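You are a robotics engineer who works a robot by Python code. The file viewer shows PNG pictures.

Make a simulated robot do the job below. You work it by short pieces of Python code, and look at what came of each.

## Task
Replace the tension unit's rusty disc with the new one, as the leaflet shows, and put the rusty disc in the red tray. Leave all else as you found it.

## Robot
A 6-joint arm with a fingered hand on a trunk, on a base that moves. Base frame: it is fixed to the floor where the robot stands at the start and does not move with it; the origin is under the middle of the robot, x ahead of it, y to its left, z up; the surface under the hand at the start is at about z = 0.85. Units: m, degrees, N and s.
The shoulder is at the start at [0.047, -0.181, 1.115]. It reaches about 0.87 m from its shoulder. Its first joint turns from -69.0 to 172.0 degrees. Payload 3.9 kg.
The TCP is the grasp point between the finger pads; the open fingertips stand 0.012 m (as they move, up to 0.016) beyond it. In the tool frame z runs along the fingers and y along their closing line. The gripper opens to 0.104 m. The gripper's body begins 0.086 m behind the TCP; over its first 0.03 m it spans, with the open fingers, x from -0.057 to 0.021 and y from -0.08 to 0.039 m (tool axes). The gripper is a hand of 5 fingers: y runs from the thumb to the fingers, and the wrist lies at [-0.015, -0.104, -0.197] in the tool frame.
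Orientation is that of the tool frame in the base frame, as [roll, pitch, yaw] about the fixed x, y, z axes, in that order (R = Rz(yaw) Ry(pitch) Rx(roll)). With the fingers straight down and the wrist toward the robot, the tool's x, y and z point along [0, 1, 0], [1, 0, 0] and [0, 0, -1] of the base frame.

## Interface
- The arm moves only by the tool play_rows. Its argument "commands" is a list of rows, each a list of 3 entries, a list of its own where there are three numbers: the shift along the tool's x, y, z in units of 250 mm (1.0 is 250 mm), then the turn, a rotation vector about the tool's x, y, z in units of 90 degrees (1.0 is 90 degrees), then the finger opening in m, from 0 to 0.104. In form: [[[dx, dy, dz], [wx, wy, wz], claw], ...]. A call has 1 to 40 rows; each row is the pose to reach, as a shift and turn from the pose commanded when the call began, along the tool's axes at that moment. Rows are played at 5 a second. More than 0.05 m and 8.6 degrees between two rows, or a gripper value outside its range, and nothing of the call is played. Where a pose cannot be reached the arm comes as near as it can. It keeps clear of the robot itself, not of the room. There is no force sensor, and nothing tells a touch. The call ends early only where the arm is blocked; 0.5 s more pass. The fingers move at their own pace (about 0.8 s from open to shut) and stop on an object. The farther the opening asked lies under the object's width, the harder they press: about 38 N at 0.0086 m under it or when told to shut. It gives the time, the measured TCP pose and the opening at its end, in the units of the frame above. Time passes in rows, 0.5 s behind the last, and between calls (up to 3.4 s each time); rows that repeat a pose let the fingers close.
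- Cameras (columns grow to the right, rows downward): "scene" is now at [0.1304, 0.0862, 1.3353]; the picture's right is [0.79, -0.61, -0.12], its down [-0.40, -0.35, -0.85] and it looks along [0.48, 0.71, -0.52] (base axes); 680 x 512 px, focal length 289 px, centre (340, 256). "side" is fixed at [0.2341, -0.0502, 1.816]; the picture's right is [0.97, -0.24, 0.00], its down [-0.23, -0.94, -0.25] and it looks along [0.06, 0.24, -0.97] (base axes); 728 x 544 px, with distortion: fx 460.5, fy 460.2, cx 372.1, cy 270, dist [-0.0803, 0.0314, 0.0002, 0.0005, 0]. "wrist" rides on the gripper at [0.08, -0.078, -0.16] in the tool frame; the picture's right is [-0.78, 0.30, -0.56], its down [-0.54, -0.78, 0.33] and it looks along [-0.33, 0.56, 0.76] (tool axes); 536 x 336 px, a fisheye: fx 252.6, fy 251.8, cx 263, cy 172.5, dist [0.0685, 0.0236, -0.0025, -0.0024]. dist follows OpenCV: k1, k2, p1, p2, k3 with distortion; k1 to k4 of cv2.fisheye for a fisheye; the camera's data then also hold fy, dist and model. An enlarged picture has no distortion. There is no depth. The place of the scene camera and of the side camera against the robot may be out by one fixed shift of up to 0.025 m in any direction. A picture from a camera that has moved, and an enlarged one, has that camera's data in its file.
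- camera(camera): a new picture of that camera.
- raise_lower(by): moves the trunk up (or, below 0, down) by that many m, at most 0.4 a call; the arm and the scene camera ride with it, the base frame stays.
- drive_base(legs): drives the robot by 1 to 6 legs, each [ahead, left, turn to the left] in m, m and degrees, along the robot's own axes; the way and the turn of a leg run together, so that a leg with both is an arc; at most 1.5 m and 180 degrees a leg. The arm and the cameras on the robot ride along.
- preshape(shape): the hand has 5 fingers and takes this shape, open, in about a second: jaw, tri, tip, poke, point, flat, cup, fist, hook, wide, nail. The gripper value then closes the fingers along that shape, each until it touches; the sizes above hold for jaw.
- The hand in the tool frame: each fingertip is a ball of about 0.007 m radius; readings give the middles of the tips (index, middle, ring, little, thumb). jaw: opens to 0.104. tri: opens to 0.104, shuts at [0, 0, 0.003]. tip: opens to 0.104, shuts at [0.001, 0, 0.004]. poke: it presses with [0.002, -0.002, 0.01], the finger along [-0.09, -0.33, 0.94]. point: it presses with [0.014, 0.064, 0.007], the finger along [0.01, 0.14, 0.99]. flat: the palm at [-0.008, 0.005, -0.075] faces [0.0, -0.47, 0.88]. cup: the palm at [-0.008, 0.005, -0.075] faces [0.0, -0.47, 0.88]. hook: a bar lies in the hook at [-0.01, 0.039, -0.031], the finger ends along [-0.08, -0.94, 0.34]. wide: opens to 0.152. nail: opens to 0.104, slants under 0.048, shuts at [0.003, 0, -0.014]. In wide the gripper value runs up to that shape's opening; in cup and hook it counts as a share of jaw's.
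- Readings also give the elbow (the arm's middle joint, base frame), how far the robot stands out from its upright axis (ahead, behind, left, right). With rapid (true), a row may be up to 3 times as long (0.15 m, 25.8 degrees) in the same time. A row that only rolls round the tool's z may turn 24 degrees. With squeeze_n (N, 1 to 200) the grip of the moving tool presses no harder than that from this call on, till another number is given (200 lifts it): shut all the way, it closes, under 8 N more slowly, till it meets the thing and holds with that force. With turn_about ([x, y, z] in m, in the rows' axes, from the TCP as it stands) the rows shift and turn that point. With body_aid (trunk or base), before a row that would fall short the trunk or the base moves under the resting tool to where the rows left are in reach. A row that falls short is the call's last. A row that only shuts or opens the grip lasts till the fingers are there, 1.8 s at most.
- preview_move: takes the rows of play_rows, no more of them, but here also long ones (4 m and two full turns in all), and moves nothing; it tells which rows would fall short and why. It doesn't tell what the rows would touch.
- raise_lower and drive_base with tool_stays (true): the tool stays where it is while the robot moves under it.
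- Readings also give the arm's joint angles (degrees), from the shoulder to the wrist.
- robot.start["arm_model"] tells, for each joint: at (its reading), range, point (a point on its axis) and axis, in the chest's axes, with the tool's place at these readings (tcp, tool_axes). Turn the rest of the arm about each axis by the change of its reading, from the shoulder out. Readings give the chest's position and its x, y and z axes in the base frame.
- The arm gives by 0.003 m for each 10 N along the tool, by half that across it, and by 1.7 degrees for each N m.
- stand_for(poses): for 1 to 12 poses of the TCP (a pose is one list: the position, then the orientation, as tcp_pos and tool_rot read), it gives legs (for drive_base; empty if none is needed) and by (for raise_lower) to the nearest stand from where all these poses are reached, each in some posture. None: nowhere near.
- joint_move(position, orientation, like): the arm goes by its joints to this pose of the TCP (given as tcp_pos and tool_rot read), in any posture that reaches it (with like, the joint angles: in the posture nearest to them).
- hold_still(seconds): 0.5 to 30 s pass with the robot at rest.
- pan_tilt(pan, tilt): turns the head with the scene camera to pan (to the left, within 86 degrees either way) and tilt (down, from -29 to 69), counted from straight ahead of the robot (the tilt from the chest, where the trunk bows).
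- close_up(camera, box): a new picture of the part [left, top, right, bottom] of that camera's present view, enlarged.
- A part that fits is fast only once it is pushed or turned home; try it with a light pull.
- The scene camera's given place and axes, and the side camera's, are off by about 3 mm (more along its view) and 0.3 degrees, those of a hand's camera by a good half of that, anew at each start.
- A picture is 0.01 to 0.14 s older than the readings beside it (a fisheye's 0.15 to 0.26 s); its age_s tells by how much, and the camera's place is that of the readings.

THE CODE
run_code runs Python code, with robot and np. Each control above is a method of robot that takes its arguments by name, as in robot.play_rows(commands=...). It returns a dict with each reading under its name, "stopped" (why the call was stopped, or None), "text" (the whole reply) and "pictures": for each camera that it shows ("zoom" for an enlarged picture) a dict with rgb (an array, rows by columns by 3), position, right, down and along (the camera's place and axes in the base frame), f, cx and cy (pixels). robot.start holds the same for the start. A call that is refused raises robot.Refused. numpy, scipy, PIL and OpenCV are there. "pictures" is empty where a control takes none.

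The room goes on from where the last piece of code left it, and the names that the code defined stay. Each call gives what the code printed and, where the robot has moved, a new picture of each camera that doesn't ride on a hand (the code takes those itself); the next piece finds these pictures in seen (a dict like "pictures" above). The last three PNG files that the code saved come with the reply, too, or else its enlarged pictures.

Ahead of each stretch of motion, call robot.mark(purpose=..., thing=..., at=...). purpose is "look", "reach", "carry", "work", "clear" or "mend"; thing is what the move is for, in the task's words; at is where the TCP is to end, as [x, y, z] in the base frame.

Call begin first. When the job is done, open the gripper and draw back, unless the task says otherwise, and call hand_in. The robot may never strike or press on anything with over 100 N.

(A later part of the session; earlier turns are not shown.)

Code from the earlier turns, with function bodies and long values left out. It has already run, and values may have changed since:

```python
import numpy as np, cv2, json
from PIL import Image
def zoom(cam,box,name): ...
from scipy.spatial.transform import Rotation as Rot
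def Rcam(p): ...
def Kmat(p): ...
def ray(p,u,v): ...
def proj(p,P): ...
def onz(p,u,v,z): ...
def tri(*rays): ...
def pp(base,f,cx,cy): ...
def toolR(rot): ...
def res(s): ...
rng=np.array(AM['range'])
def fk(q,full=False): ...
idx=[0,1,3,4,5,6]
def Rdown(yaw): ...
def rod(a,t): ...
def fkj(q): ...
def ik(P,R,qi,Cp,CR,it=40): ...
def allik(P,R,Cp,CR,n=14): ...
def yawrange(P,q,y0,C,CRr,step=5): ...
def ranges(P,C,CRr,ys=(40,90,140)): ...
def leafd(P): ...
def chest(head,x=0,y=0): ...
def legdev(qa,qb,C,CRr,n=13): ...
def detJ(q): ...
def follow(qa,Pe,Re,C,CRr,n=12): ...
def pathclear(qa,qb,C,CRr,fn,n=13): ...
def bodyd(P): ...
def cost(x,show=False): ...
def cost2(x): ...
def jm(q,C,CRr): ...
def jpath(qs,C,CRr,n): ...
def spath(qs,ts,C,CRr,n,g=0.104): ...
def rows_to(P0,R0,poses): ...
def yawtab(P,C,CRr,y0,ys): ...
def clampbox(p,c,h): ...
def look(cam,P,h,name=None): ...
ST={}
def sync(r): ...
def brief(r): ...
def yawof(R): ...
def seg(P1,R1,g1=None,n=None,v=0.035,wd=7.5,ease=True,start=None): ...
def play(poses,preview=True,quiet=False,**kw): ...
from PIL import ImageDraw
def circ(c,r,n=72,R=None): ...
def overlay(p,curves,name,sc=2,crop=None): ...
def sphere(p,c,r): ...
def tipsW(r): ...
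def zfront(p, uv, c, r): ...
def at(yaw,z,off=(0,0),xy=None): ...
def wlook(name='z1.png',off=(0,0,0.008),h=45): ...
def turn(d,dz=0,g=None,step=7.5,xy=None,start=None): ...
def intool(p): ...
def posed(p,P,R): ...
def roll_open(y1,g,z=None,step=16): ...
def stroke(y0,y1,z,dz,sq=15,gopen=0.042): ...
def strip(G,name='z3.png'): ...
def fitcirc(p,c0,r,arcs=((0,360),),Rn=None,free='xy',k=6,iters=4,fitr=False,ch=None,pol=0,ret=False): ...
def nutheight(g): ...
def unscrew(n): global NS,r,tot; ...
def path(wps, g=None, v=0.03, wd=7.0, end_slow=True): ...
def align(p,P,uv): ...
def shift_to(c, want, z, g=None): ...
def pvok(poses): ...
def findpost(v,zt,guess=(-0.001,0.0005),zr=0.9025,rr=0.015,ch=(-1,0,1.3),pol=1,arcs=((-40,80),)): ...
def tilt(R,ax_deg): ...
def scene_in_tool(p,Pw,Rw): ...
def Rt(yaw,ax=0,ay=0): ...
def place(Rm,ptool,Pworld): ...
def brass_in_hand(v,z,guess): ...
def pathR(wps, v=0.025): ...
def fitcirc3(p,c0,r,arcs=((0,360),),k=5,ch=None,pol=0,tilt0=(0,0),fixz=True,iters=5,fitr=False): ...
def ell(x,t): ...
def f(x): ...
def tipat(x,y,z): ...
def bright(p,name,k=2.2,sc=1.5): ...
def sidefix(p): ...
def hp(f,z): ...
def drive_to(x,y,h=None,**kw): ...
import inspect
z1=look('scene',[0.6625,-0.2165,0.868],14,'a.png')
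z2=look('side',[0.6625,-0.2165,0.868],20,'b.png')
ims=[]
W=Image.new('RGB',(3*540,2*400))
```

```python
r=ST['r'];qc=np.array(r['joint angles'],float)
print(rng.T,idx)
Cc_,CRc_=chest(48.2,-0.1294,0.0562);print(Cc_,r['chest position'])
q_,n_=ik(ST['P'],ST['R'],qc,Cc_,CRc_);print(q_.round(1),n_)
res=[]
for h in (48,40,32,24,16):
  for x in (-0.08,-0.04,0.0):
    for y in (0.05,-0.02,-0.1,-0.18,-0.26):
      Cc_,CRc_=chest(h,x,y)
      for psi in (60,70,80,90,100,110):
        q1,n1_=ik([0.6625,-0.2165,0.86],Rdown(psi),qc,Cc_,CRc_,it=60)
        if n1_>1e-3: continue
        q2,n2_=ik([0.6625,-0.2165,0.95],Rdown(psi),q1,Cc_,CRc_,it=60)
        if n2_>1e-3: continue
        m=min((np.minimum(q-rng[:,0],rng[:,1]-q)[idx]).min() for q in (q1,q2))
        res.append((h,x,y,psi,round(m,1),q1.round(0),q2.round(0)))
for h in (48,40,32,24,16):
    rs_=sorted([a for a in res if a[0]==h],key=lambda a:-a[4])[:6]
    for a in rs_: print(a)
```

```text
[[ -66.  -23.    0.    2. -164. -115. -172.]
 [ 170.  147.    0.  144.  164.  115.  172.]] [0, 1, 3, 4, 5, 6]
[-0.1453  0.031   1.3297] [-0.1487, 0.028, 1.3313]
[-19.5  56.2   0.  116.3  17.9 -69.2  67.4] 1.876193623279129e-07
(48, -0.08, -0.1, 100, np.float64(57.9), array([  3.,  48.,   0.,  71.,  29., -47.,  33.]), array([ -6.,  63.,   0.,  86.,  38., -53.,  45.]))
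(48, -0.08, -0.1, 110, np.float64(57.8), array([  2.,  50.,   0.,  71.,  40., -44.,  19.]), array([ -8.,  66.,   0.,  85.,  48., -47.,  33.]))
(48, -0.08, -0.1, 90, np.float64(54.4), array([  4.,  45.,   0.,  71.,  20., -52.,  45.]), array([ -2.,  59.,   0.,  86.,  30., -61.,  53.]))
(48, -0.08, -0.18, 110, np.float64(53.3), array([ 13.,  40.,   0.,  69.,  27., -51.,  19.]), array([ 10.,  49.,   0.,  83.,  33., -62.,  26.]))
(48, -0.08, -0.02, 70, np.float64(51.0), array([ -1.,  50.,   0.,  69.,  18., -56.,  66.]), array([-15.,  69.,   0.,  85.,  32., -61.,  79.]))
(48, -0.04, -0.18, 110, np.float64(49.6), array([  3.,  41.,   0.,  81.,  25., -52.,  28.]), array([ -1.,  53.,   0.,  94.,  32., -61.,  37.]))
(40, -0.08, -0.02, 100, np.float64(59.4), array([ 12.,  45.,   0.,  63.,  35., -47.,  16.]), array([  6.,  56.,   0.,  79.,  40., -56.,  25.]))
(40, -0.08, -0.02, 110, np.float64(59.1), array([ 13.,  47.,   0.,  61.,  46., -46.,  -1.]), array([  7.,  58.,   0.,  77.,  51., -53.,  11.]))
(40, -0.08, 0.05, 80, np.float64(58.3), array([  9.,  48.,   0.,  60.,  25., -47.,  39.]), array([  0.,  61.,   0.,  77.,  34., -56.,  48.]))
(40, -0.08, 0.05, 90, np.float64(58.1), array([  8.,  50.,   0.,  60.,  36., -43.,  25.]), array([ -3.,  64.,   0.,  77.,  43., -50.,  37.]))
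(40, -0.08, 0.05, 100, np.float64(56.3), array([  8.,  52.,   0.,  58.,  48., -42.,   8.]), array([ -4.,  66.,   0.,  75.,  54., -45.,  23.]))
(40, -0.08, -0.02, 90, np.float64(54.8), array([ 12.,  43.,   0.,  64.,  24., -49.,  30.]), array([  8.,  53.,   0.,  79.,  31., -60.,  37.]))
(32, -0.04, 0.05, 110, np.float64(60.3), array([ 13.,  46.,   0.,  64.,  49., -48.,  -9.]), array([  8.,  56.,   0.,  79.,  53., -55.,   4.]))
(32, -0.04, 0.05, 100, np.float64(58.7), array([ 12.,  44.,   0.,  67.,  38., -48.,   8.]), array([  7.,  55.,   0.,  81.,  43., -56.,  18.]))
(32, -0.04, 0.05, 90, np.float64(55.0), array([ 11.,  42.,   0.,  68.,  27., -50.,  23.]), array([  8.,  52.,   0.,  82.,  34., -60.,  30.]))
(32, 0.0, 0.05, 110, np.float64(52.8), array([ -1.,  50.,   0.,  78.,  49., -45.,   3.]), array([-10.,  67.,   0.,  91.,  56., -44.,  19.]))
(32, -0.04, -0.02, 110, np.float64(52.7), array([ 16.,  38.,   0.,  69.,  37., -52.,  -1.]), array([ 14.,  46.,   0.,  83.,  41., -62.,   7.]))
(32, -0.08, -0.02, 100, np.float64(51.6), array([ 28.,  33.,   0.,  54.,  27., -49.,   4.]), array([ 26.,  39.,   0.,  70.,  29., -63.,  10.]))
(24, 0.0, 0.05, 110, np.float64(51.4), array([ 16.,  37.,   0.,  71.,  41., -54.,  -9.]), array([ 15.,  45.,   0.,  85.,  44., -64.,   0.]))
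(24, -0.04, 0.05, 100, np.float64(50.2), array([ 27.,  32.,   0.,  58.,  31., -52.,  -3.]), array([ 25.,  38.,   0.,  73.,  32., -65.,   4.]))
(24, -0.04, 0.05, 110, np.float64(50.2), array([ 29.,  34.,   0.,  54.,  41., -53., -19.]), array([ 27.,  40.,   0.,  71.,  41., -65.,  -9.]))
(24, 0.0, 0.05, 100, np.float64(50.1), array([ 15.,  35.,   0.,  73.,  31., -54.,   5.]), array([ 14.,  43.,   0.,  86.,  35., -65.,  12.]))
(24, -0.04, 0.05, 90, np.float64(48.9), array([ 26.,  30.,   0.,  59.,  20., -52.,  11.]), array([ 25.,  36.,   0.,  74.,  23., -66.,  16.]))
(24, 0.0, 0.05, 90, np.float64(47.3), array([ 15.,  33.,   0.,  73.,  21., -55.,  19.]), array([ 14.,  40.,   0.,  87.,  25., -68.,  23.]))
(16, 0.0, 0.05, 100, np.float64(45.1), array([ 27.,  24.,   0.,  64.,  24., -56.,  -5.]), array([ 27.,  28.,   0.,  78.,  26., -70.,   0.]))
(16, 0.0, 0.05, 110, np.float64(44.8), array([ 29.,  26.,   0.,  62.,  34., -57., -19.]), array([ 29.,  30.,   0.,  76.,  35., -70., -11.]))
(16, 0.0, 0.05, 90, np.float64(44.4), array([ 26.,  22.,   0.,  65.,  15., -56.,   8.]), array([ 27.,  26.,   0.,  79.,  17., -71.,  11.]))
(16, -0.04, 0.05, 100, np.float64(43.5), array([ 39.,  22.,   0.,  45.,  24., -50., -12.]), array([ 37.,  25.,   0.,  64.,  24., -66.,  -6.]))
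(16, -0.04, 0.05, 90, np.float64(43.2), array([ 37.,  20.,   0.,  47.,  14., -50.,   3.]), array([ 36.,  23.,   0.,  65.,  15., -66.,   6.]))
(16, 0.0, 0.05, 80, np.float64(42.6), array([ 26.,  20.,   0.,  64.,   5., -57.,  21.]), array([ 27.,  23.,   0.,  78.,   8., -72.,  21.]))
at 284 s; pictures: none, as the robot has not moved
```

```python
def sv(q):
    p,Rr,PP,A=fkj(q);J=np.vstack([4*np.cross(A,p-PP).T,A.T]);return np.linalg.svd(J)[1].min()
def simpath(poses,q,h,x,y):
    Cc_,CRc_=chest(h,x,y);worst=9;mx=0;e=0
    for P,R,g in poses:
        q2,n_=ik(P,R,q,Cc_,CRc_,it=40);mx=max(mx,np.abs(q2-q).max());q=q2;worst=min(worst,sv(q));e=max(e,n_)
    return round(worst,3),round(mx,1),round(e,4),q.round(0)
print('now',sv(qc))
for (x,y,h) in [(-0.08,-0.1,48),(-0.08,-0.18,48),(-0.12,-0.15,48),(-0.1,-0.2,48),(-0.05,-0.15,48),(-0.06,-0.05,36),(0,-0.05,20)]:
    Rz=Rot.from_euler('z',h-48.2,degrees=True).as_matrix()
    P0=Rz@(ST['P']-[-0.1294,0.0562,0])+[x,y,0];R0=Rz@ST['R']
    for psi in (80,90,100):
        po=seg([0.6625,-0.2165,0.93],Rdown(psi),start=(P0,R0,0.04),v=0.02)
        po+=seg([0.6625,-0.2165,0.86],Rdown(psi),start=po[-1])
        print((x,y,h),psi,P0.round(3),simpath(po,qc,h,x,y))
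```

```text
now 0.16583838011356203
(-0.08, -0.1, 48) 80 [ 0.519 -0.133  0.945] (np.float64(0.161), np.float64(5.0), np.float64(0.0), array([  7.,  43.,   0.,  70.,  13., -57.,  55.]))
(-0.08, -0.1, 48) 90 [ 0.519 -0.133  0.945] (np.float64(0.158), np.float64(4.9), np.float64(0.0), array([  4.,  45.,   0.,  71.,  20., -52.,  45.]))
(-0.08, -0.1, 48) 100 [ 0.519 -0.133  0.945] (np.float64(0.149), np.float64(4.9), np.float64(0.0001), array([  3.,  48.,   0.,  71.,  29., -47.,  33.]))
(-0.08, -0.18, 48) 80 [ 0.519 -0.213  0.945] (np.float64(0.181), np.float64(5.0), np.float64(0.0), array([ 18.,  32.,   0.,  65.,   2., -61.,  53.]))
(-0.08, -0.18, 48) 90 [ 0.519 -0.213  0.945] (np.float64(0.178), np.float64(4.9), np.float64(0.0), array([ 15.,  35.,   0.,  67.,   9., -57.,  43.]))
(-0.08, -0.18, 48) 100 [ 0.519 -0.213  0.945] (np.float64(0.174), np.float64(4.8), np.float64(0.0), array([ 14.,  37.,   0.,  68.,  17., -53.,  32.]))
(-0.12, -0.15, 48) 80 [ 0.479 -0.183  0.945] (np.float64(0.174), np.float64(5.8), np.float64(0.0), array([ 25.,  35.,   0.,  51.,   5., -54.,  47.]))
(-0.12, -0.15, 48) 90 [ 0.479 -0.183  0.945] (np.float64(0.171), np.float64(5.6), np.float64(0.0), array([ 23.,  37.,   0.,  53.,  13., -51.,  35.]))
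(-0.12, -0.15, 48) 100 [ 0.479 -0.183  0.945] (np.float64(0.168), np.float64(5.6), np.float64(0.0), array([ 22.,  39.,   0.,  54.,  23., -48.,  22.]))
(-0.1, -0.2, 48) 80 [ 0.499 -0.233  0.945] (np.float64(0.185), np.float64(5.6), np.float64(0.0), array([ 26.,  30.,   0.,  55.,  -1., -58.,  51.]))
(-0.1, -0.2, 48) 90 [ 0.499 -0.233  0.945] (np.float64(0.182), np.float64(5.3), np.float64(0.0), array([ 23.,  32.,   0.,  58.,   6., -55.,  40.]))
(-0.1, -0.2, 48) 100 [ 0.499 -0.233  0.945] (np.float64(0.179), np.float64(5.2), np.float64(0.0), array([ 22.,  34.,   0.,  60.,  15., -52.,  28.]))
(-0.05, -0.15, 48) 80 [ 0.549 -0.183  0.945] (np.float64(0.175), np.float64(4.7), np.float64(0.0), array([  7.,  37.,   0.,  77.,   6., -64.,  58.]))
(-0.05, -0.15, 48) 90 [ 0.549 -0.183  0.945] (np.float64(0.171), np.float64(4.7), np.float64(0.0), array([  4.,  40.,   0.,  78.,  12., -58.,  50.]))
(-0.05, -0.15, 48) 100 [ 0.549 -0.183  0.945] (np.float64(0.166), np.float64(4.6), np.float64(0.0), array([  2.,  43.,   0.,  79.,  20., -53.,  39.]))
(-0.06, -0.05, 36) 80 [ 0.519 -0.207  0.945] (np.float64(0.183), np.float64(4.9), np.float64(0.0), array([ 18.,  32.,   0.,  66.,   7., -57.,  41.]))
(-0.06, -0.05, 36) 90 [ 0.519 -0.207  0.945] (np.float64(0.179), np.float64(4.8), np.float64(0.0), array([ 17.,  35.,   0.,  67.,  16., -54.,  29.]))
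(-0.06, -0.05, 36) 100 [ 0.519 -0.207  0.945] (np.float64(0.176), np.float64(5.7), np.float64(0.0), array([ 16.,  37.,   0.,  67.,  26., -52.,  16.]))
(0, -0.05, 20) 80 [ 0.514 -0.361  0.945] (np.float64(0.196), np.float64(5.3), np.float64(0.0001), array([ 25.,  13.,   0.,  68.,  -6., -60.,  29.]))
(0, -0.05, 20) 90 [ 0.514 -0.361  0.945] (np.float64(0.194), np.float64(5.6), np.float64(0.0001), array([ 24.,  15.,   0.,  70.,   3., -59.,  17.]))
(0, -0.05, 20) 100 [ 0.514 -0.361  0.945] (np.float64(0.192), np.float64(6.1), np.float64(0.0001), array([ 24.,  17.,   0.,  71.,  13., -59.,   5.]))
at 284 s; pictures: none, as the robot has not moved
```

```python
robot.mark(purpose='reach',thing='new disc',at=[0.6625,-0.2195,0.861])
r=drive_to(-0.08,-0.15)
zn=look('side',[0.6625,-0.2165,0.868],20,'a.png')
zs=look('scene',[0.6625,-0.2165,0.868],16,'b.png')
wn=look('wrist',[0.6625,-0.2165,0.868],60,'c.png')
```

```text
t 287.0 tcp [0.5201, -0.178, 0.947] rot [-179.9, -0.1, 100.2] grip 0.04 stop None q [-18.0, 55.0, 0.0, 116.4, 17.7, -70.6, 66.0] 
 tips [[0.0007, 0.0273, -0.0133], [-0.0079, -0.004, -0.0467], [-0.0249, -0.0075, -0.0557], [-0.0355, -0.0082, -0.0618], [0.0018, -0.0288, -0.015]]
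[-0.0854, -0.152, 48.5]
at 287 s; pictures: scene, side, a.png, b.png, c.png
```

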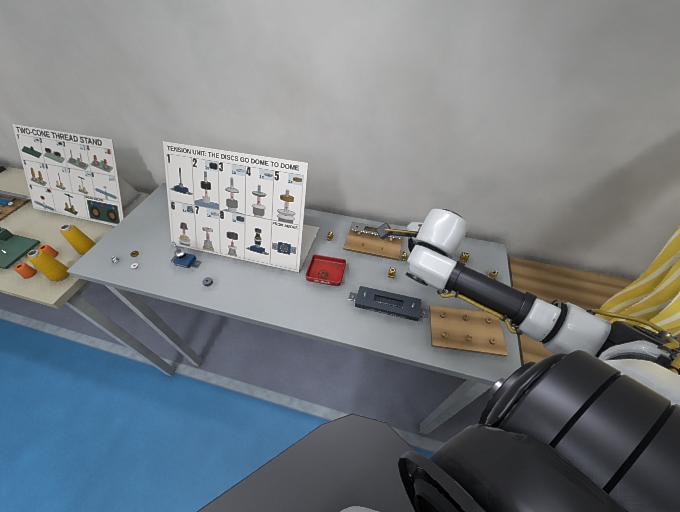

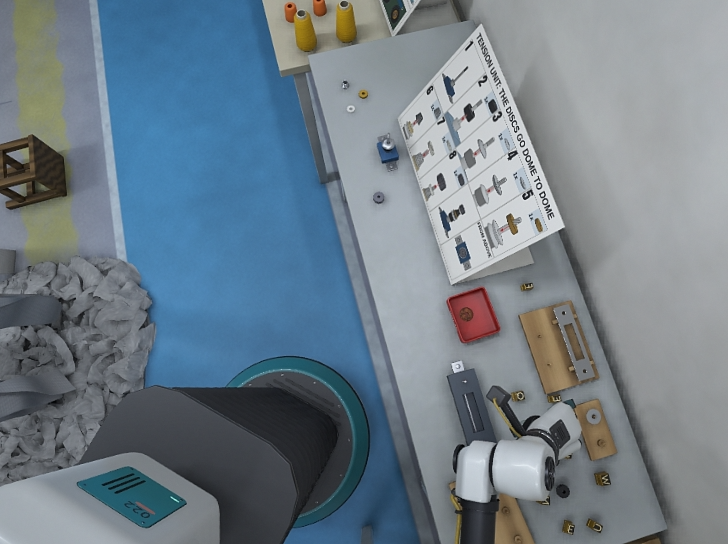

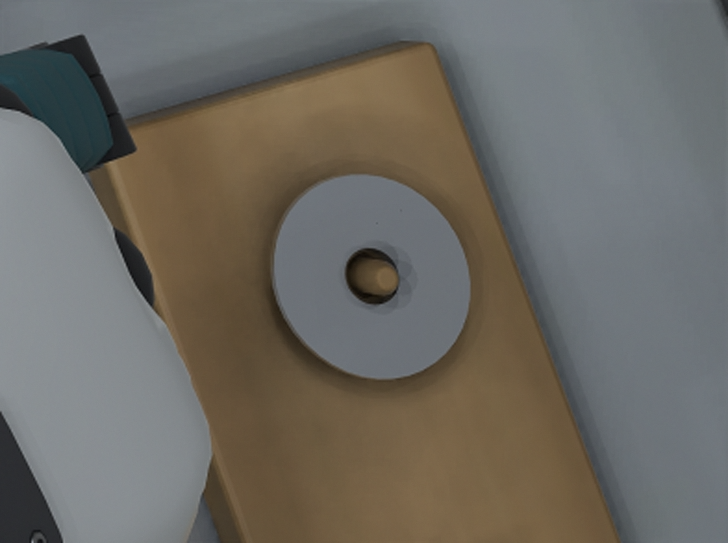

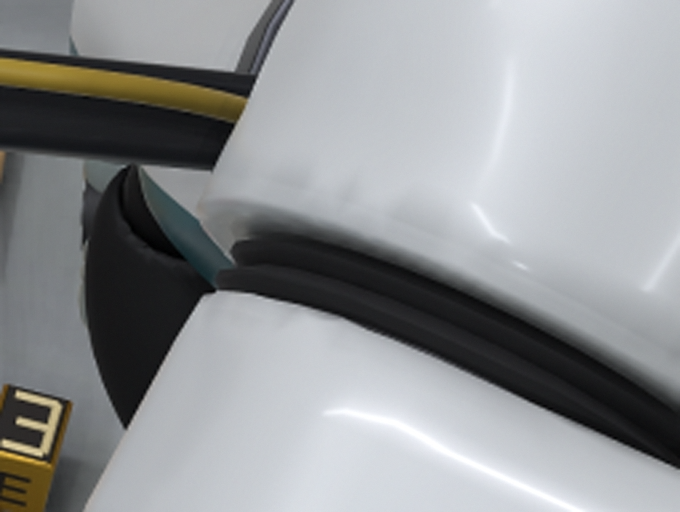

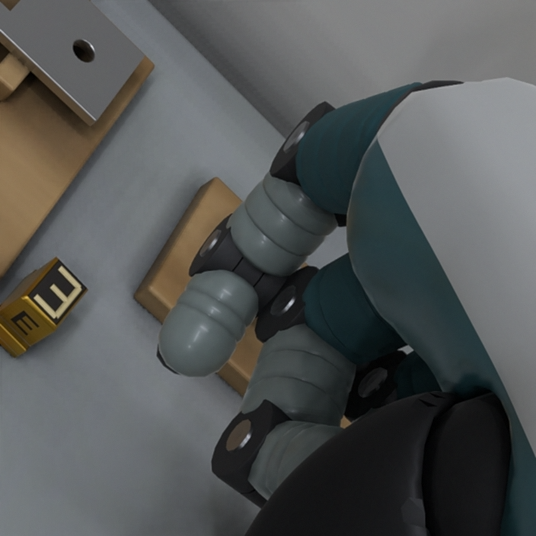

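```python
ST['g']=0.04
po=path([([0.63,-0.211,0.925],93,0.043),([0.6637,-0.2195,0.886],90,0.044)])
r=play(po)
n1=look('wrist',[0.6625,-0.2165,0.871],32,'a.png')
t_=intool(n1);print(t_['f'],t_['cx'],t_['cy'])
```

```text
t 289.2 tcp [0.6657, -0.2183, 0.886] rot [-179.7, 0.0, 90.0] grip 0.0431 stop None q [9.6, 41.9, 0.0, 74.3, 15.9, -59.7, 45.4] 
 tips [[0.0008, 0.029, -0.0127], [-0.0079, -0.004, -0.0467], [-0.0249, -0.0075, -0.0557], [-0.0355, -0.0082, -0.0618], [0.0008, -0.0294, -0.0149]]
1999.5 424.8 -146.8
at 289 s; pictures: scene, side, a.png
```

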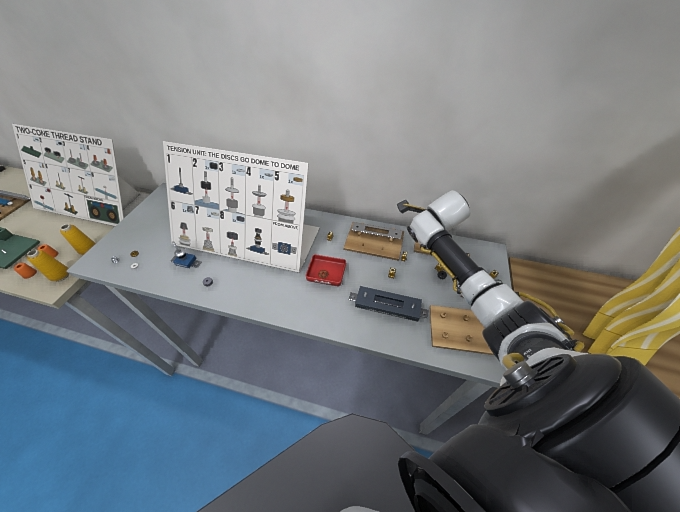

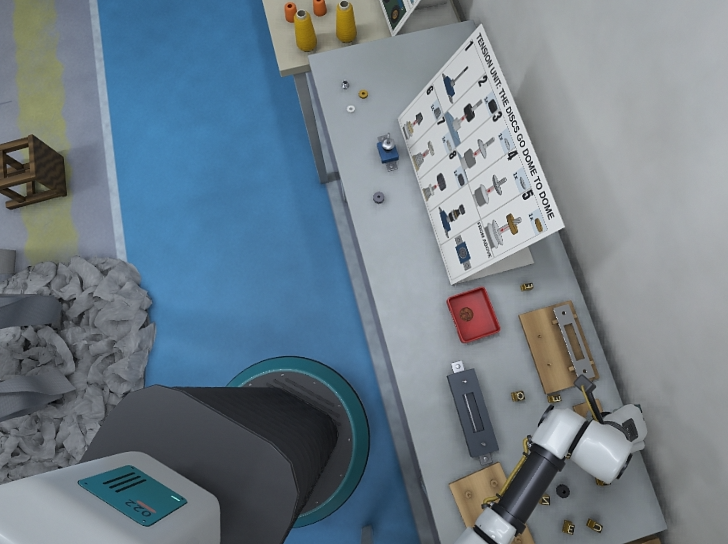

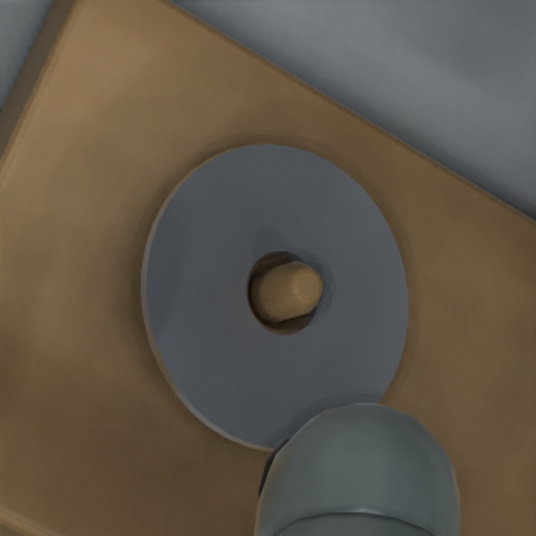

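```python
t_=intool(n1)
for z0 in (0.012,0.015,0.018):
    c0=onz(t_,277,293,z0)
    x,e,cv=fitcirc3(t_,c0,0.015,arcs=((-60,240),),ch=(-1,0,1),pol=-1,k=10,fixz=False)
    c_,r_,e2=fitcirc(t_,c0,0.015,arcs=((-60,240),),ch=(-1,0,1),pol=-1,k=10,free='xyz')
    c2_,r2_,e3=fitcirc(t_,c0,0.015,arcs=((-60,240),),ch=(-1,0,1),pol=-1,k=10,free='xy',fitr=True)
    print(x,e,c_*1000,e2,'|',c2_*1000,r2_*1000,e3)
overlay(t_,[circ(c_,0.015),circ(c_,0.0041)],'a.png')
cw_=ST['r']['tcp_pos']+toolR(ST['r']['tool_rot'])@c_;print('world',cw_)
cs_,rs_,e=fitcirc(zn,[0.6625,-0.2165,0.871],0.015,ch=(-1,0,1),pol=-1,k=20,free='xy',fitr=True);print(cs_,rs_,e)
o1=np.array(zn['position']);o2=np.array(n1['position'])
print(tri((o1,(cs_-o1)/np.linalg.norm(cs_-o1)),(o2,(cw_-o2)/np.linalg.norm(cw_-o2))))
# stand's height from the wrist picture
print(ST['P'])
```

```text
[ 0.38 -5.5  14.32 -0.44 -0.02 15.  ] 0.23 [ 0.5067 -5.6192 14.0109] 0.24413992551811708 | [ 1.4234 -6.4571 12.    ] 14.826361389905589 0.2441400155022025
[ 0.34 -5.46 14.41 -0.48 -0.06 15.  ] 0.2 [ 0.5028 -5.6151 14.0197] 0.24803748399180237 | [ 0.0559 -5.2067 15.    ] 15.084640632891041 0.24803753933322126
[ 0.33 -5.45 14.43 -0.47 -0.08 15.  ] 0.22 [ 0.5043 -5.6167 14.0156] 0.24585774131540408 | [-1.3122 -3.9564 18.    ] 15.344046371472016 0.24585770262364426
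world [ 0.66   -0.2178  0.872 ]
[ 0.663  -0.2171  0.871 ] 0.014899394450777275 0.2453487825616011
(array([ 0.6591, -0.2159,  0.877 ]), [0.0011, 0.0011])
[ 0.6637 -0.2195  0.886 ]
at 289 s; pictures: a.png
```

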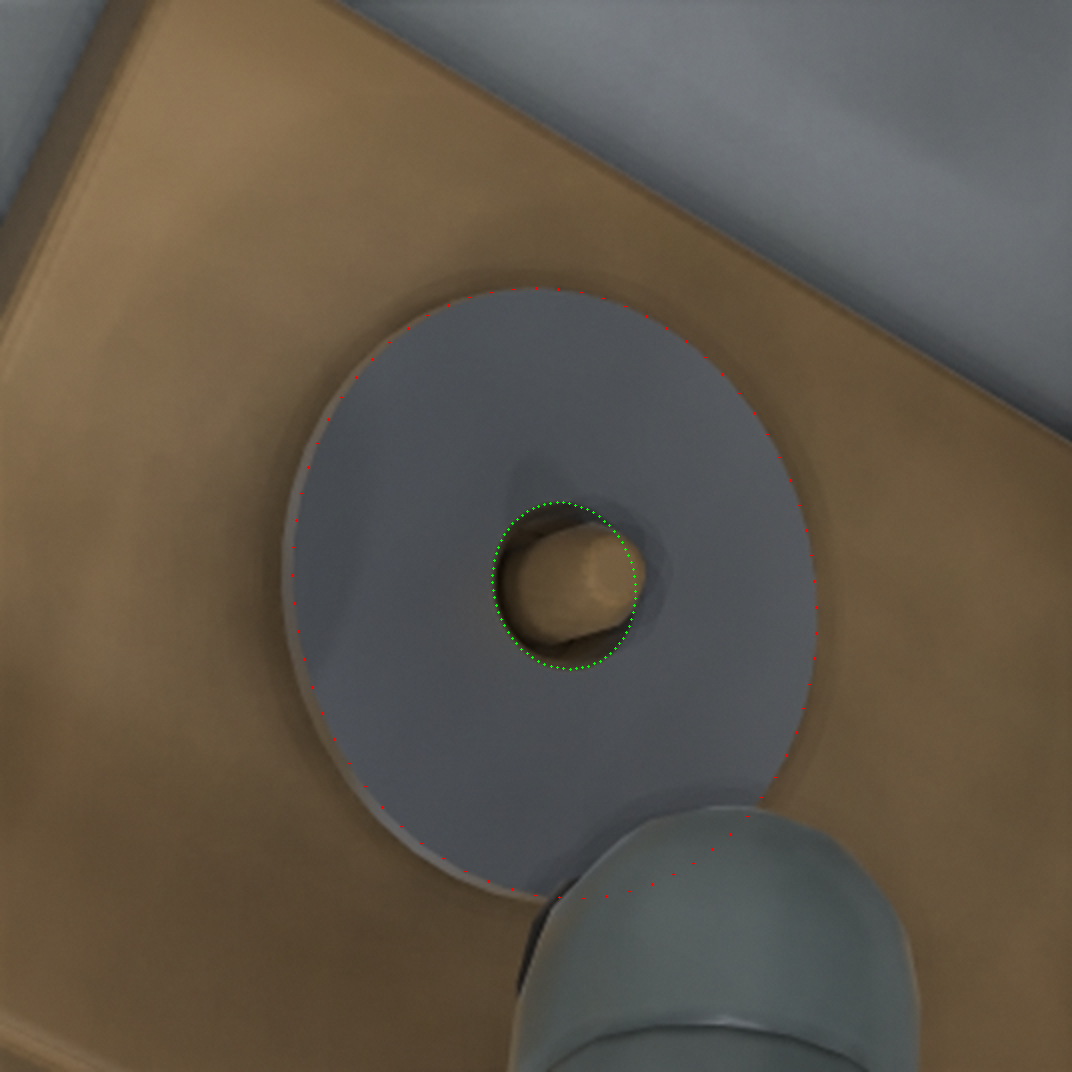

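```python
wz=wlook('b.png',off=(0,0,-0.008),h=55)
t_=intool(wz);T=np.array(ST['r']['fingertips'])
overlay(t_,[sphere(t_,T[0],0.007) if 'p' in inspect.signature(sphere).parameters else sphere(T[0],0.007), sphere(t_,T[4],0.007) if 'p' in inspect.signature(sphere).parameters else sphere(T[4],0.007)],'a.png')
```

```text
at 289 s; pictures: b.png, a.png
```

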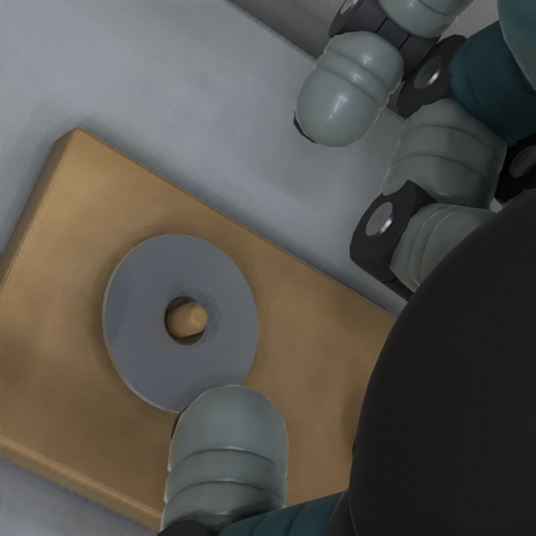

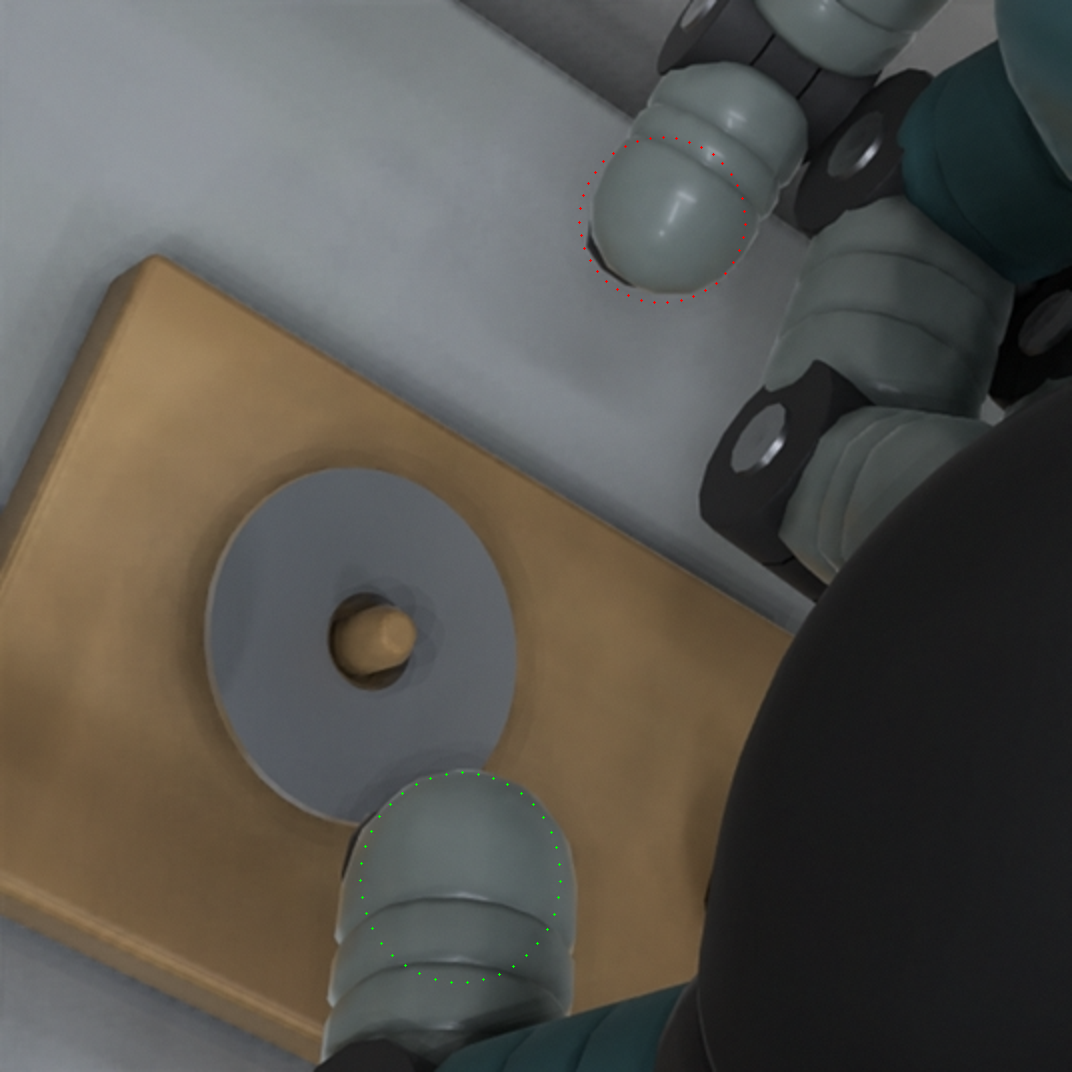

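```python
P=shift_to(c_,(0.0028,-0.0013),0.8613);print(P)
Pm=P.copy();Pm[2]=0.876
r=play(path([(Pm,90,0.044),(P,90,0.044)],v=0.012))
n2=wlook('b.png',off=(0.002,0,-0.01),h=38)
t_=intool(n2)
x,e,cv=fitcirc3(t_,[0.0028,-0.0013,-0.0107],0.015,arcs=((-60,240),),ch=(-1,0,1),pol=-1,k=12,fixz=False);print(x,e)
c_,r_,e2=fitcirc(t_,x[:3]/1000,0.015,arcs=((-60,240),),ch=(-1,0,1),pol=-1,k=10,free='xyz');print(c_*1000,e2)
overlay(t_,[cv],'a.png')
```

```text
[ 0.6594 -0.2218  0.8613]
t 290.9 tcp [0.6615, -0.2219, 0.8606] rot [-179.8, 0.0, 90.0] grip 0.0431 stop None q [9.5, 39.9, 0.0, 70.9, 14.0, -56.1, 45.1] 
 tips [[0.0008, 0.029, -0.0127], [-0.0079, -0.004, -0.0467], [-0.0249, -0.0075, -0.0557], [-0.0355, -0.0082, -0.0618], [0.0008, -0.0294, -0.0149]]
[  3.08  -1.95 -10.53  -0.3   -0.13  15.  ] 0.03
[  3.1851  -2.0495 -10.7553] 0.24637672515184295
at 291 s; pictures: scene, side, b.png, a.png
```

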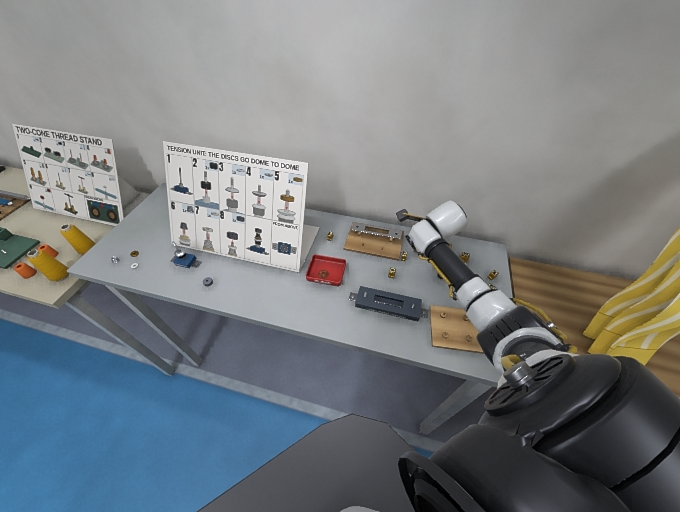

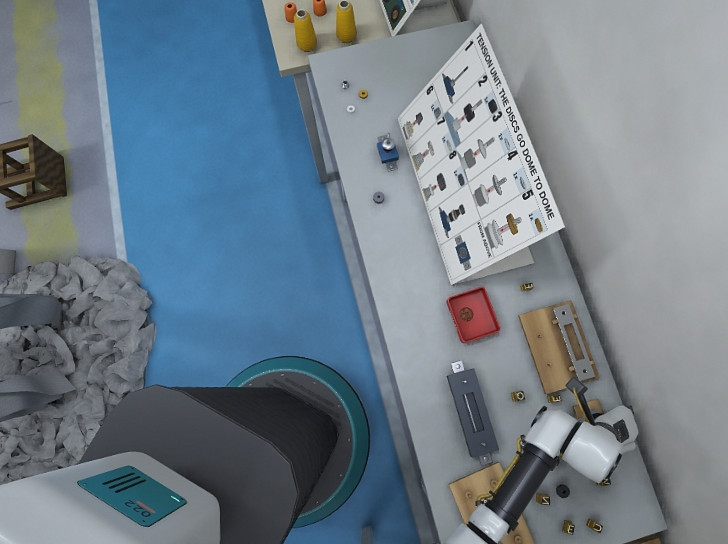

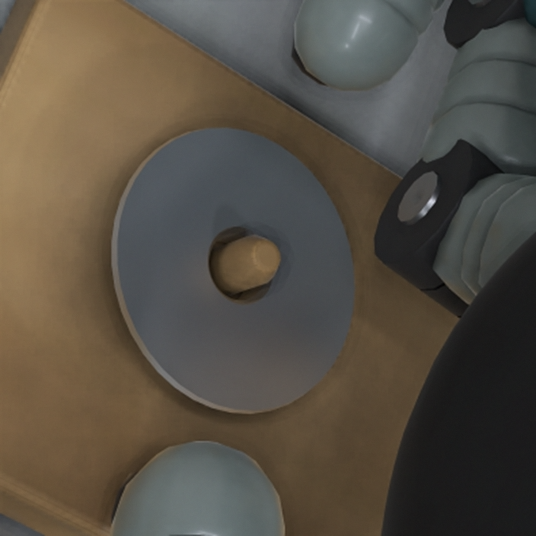

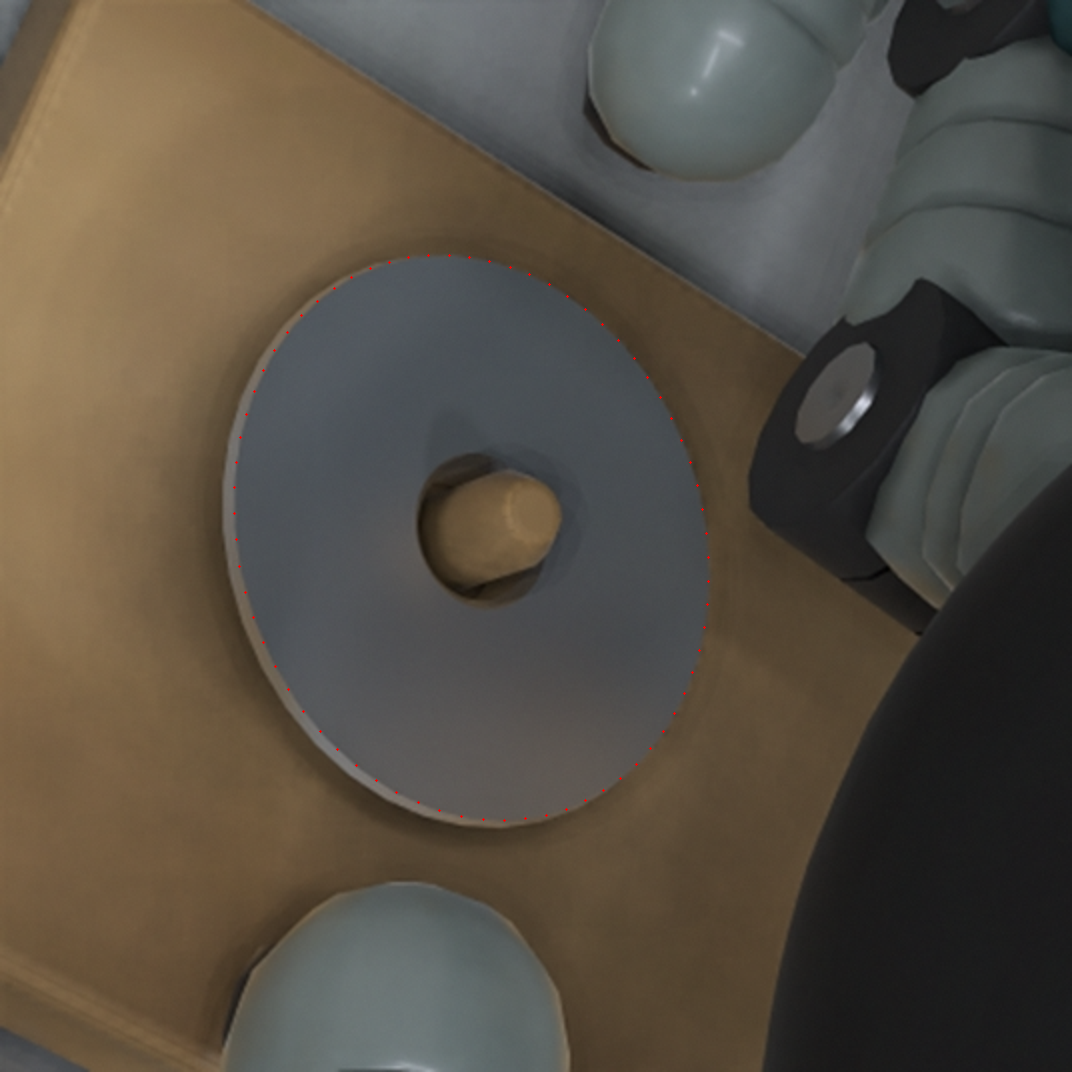

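```python
P,R=ST['P'].copy(),ST['R']
r=play([(P,R,0.0)]*5,squeeze_n=6)
def disc_in_hand(name='a.png',c0=(0.003,-0.0018,-0.0105),ch=(-1,0,1),pol=-1):
    n_=wlook(None,off=(0.002,0,-0.01),h=38);t_=intool(n_)
    x,e,cv=fitcirc3(t_,c0,0.015,arcs=((-55,55),(125,235)),ch=ch,pol=pol,k=12,fixz=False);print('disc',x,e)
    overlay(t_,[cv,circ(x[:3]/1000,0.0041,R=Rot.from_euler('xy',x[3:5],degrees=True).as_matrix())],name);return x,n_
x1,n3=disc_in_hand()
```

```text
t 293.8 tcp [0.6614, -0.2209, 0.8635] rot [-179.9, -0.1, 90.1] grip 0.0195 stop None q [9.5, 40.0, 0.0, 71.0, 14.2, -56.2, 45.1] 
 tips [[0.0049, 0.0121, -0.0134], [-0.0071, -0.0026, -0.0583], [-0.0247, -0.0063, -0.0647], [-0.0366, -0.006, -0.0694], [0.0022, -0.0244, -0.014]]
disc [ 14.75 -15.01 -34.5   -5.45  20.08  15.  ] 1.62
at 294 s; pictures: scene, side, a.png
```

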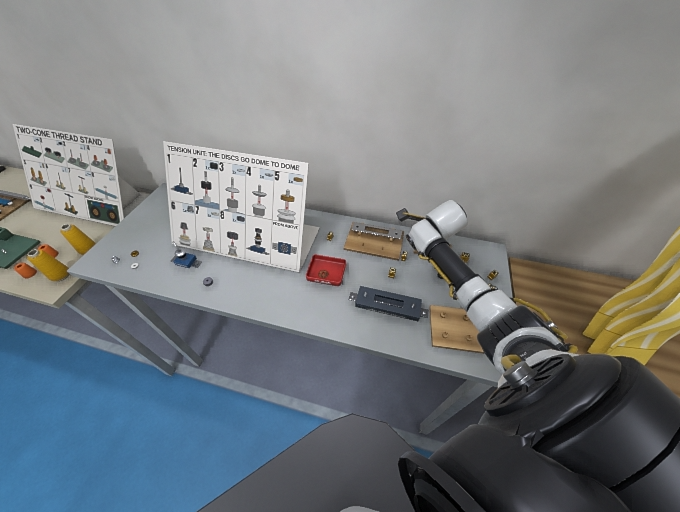

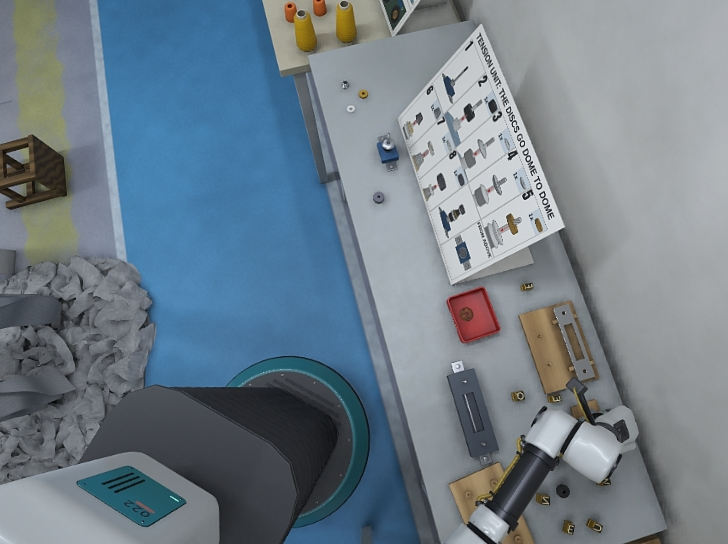

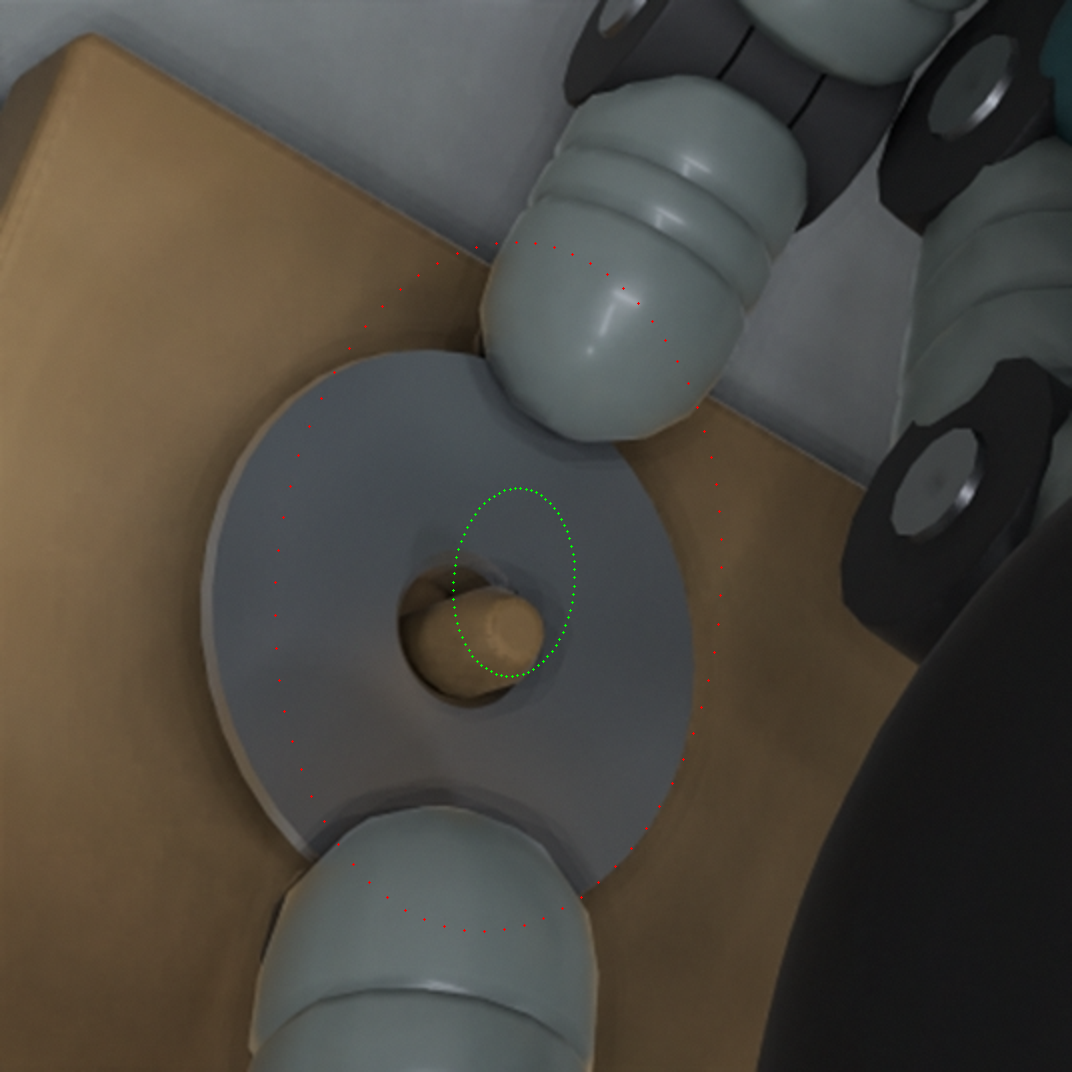

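```python
t_=intool(n3)
for z0 in (-0.011,-0.008):
    c0=onz(t_,226,319,z0)
    x,e,cv=fitcirc3(t_,c0,0.015,arcs=((-60,60),(120,235)),ch=(-1,0,1),pol=-1,k=10,fixz=False);print(x,e)
overlay(t_,[cv,circ(x[:3]/1000,0.0041,R=Rot.from_euler('xy',x[3:5],degrees=True).as_matrix())],'a.png')
for pic,uv in ((n2,(262,254)),(n3,(254,313))):
    print('peg top',[ (onz(intool(pic),*uv,z0)*1000).round(1) for z0 in (-0.017,-0.014)])
wf=robot.camera(camera='wrist')['pictures']['wrist'];Image.fromarray(wf['rgb']).resize((1072,672)).save('b.png')
z=look('scene',[0.6625,-0.24,0.868],40,'c.png')
```

```text
[ 3.35 -5.84 -8.55 -0.27 -0.1  15.  ] 0.22
[ 3.35 -5.85 -8.57 -0.31 -0.04 15.  ] 0.21
peg top [array([  4.5,  -2.9, -17. ]), array([  2.9,  -1.3, -14. ])]
peg top [array([  5.2,  -8.5, -17. ]), array([  3.7,  -7. , -14. ])]
at 294 s; pictures: a.png, b.png, c.png
```

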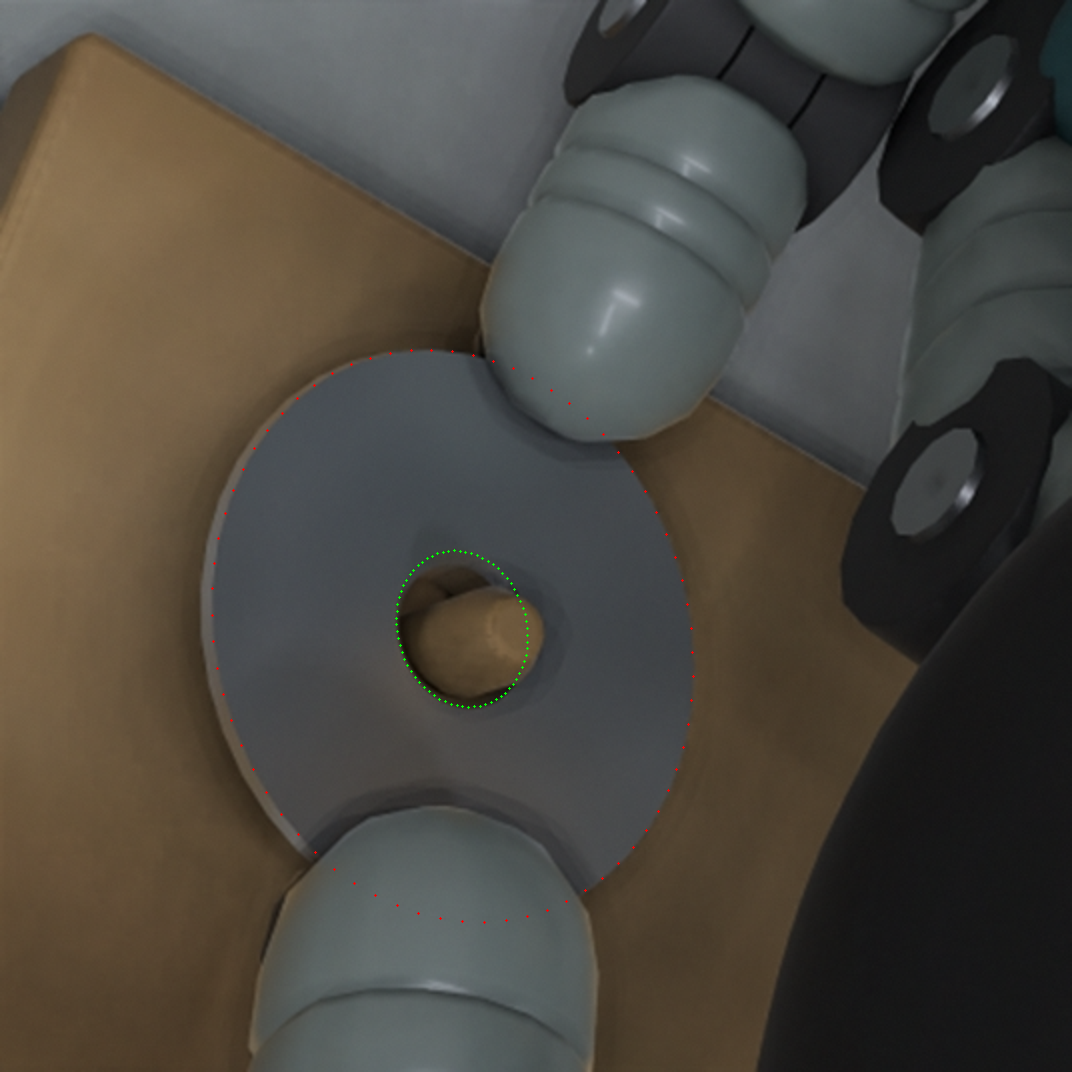

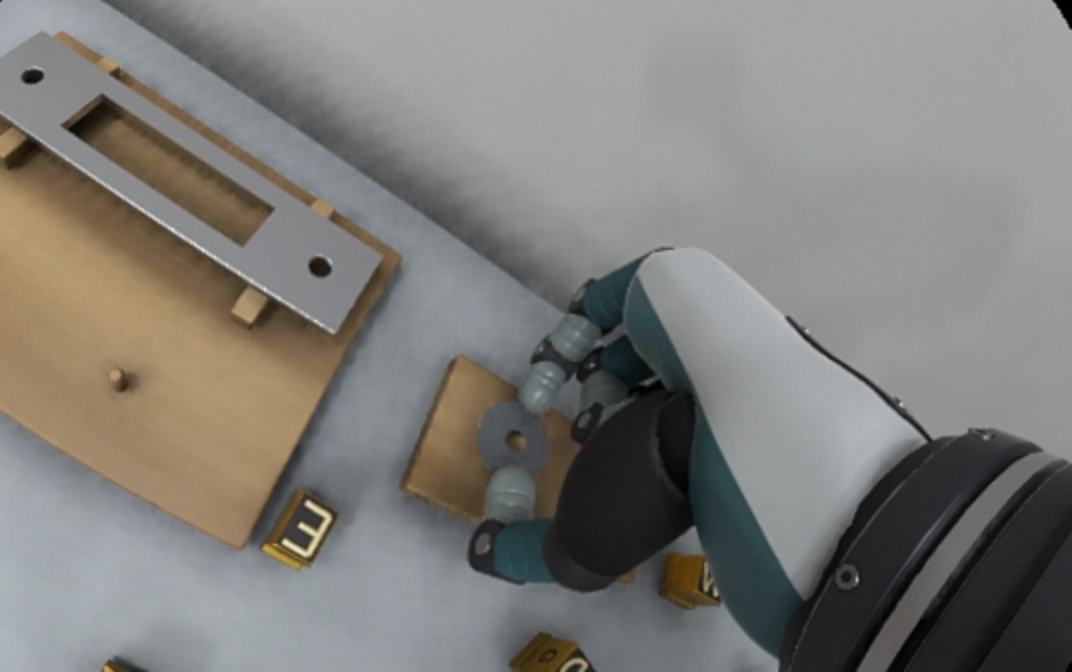

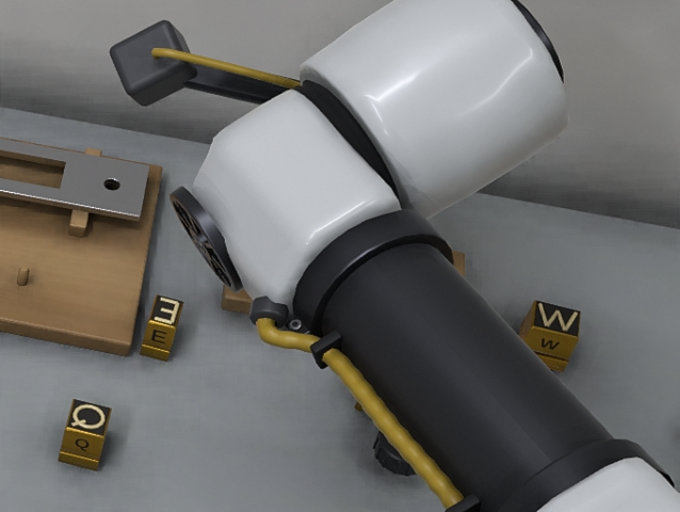

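```python
robot.mark(purpose='carry',thing='new disc',at=[0.408,0.451,0.895])
P=ST['P'].copy();P[2]+=0.008
r=play(seg(P,ST['R'],0.0,n=5),squeeze_n=6)
x2,n4=disc_in_hand(c0=(0.0033,-0.005,-0.0085))
```

```text
t 295.0 tcp [0.6614, -0.2205, 0.8691] rot [-179.8, -0.1, 90.0] grip 0.019 stop None q [9.0, 40.7, 0.0, 72.5, 14.6, -57.3, 45.6] 
 tips [[0.0048, 0.0122, -0.0116], [-0.0084, -0.0028, -0.0584], [-0.0253, -0.004, -0.0656], [-0.037, -0.0058, -0.0703], [0.0022, -0.0244, -0.014]]
disc [ 3.48 -5.79 -8.59  0.01  0.01 15.  ] 0.21
at 295 s; pictures: scene, side, a.png
```

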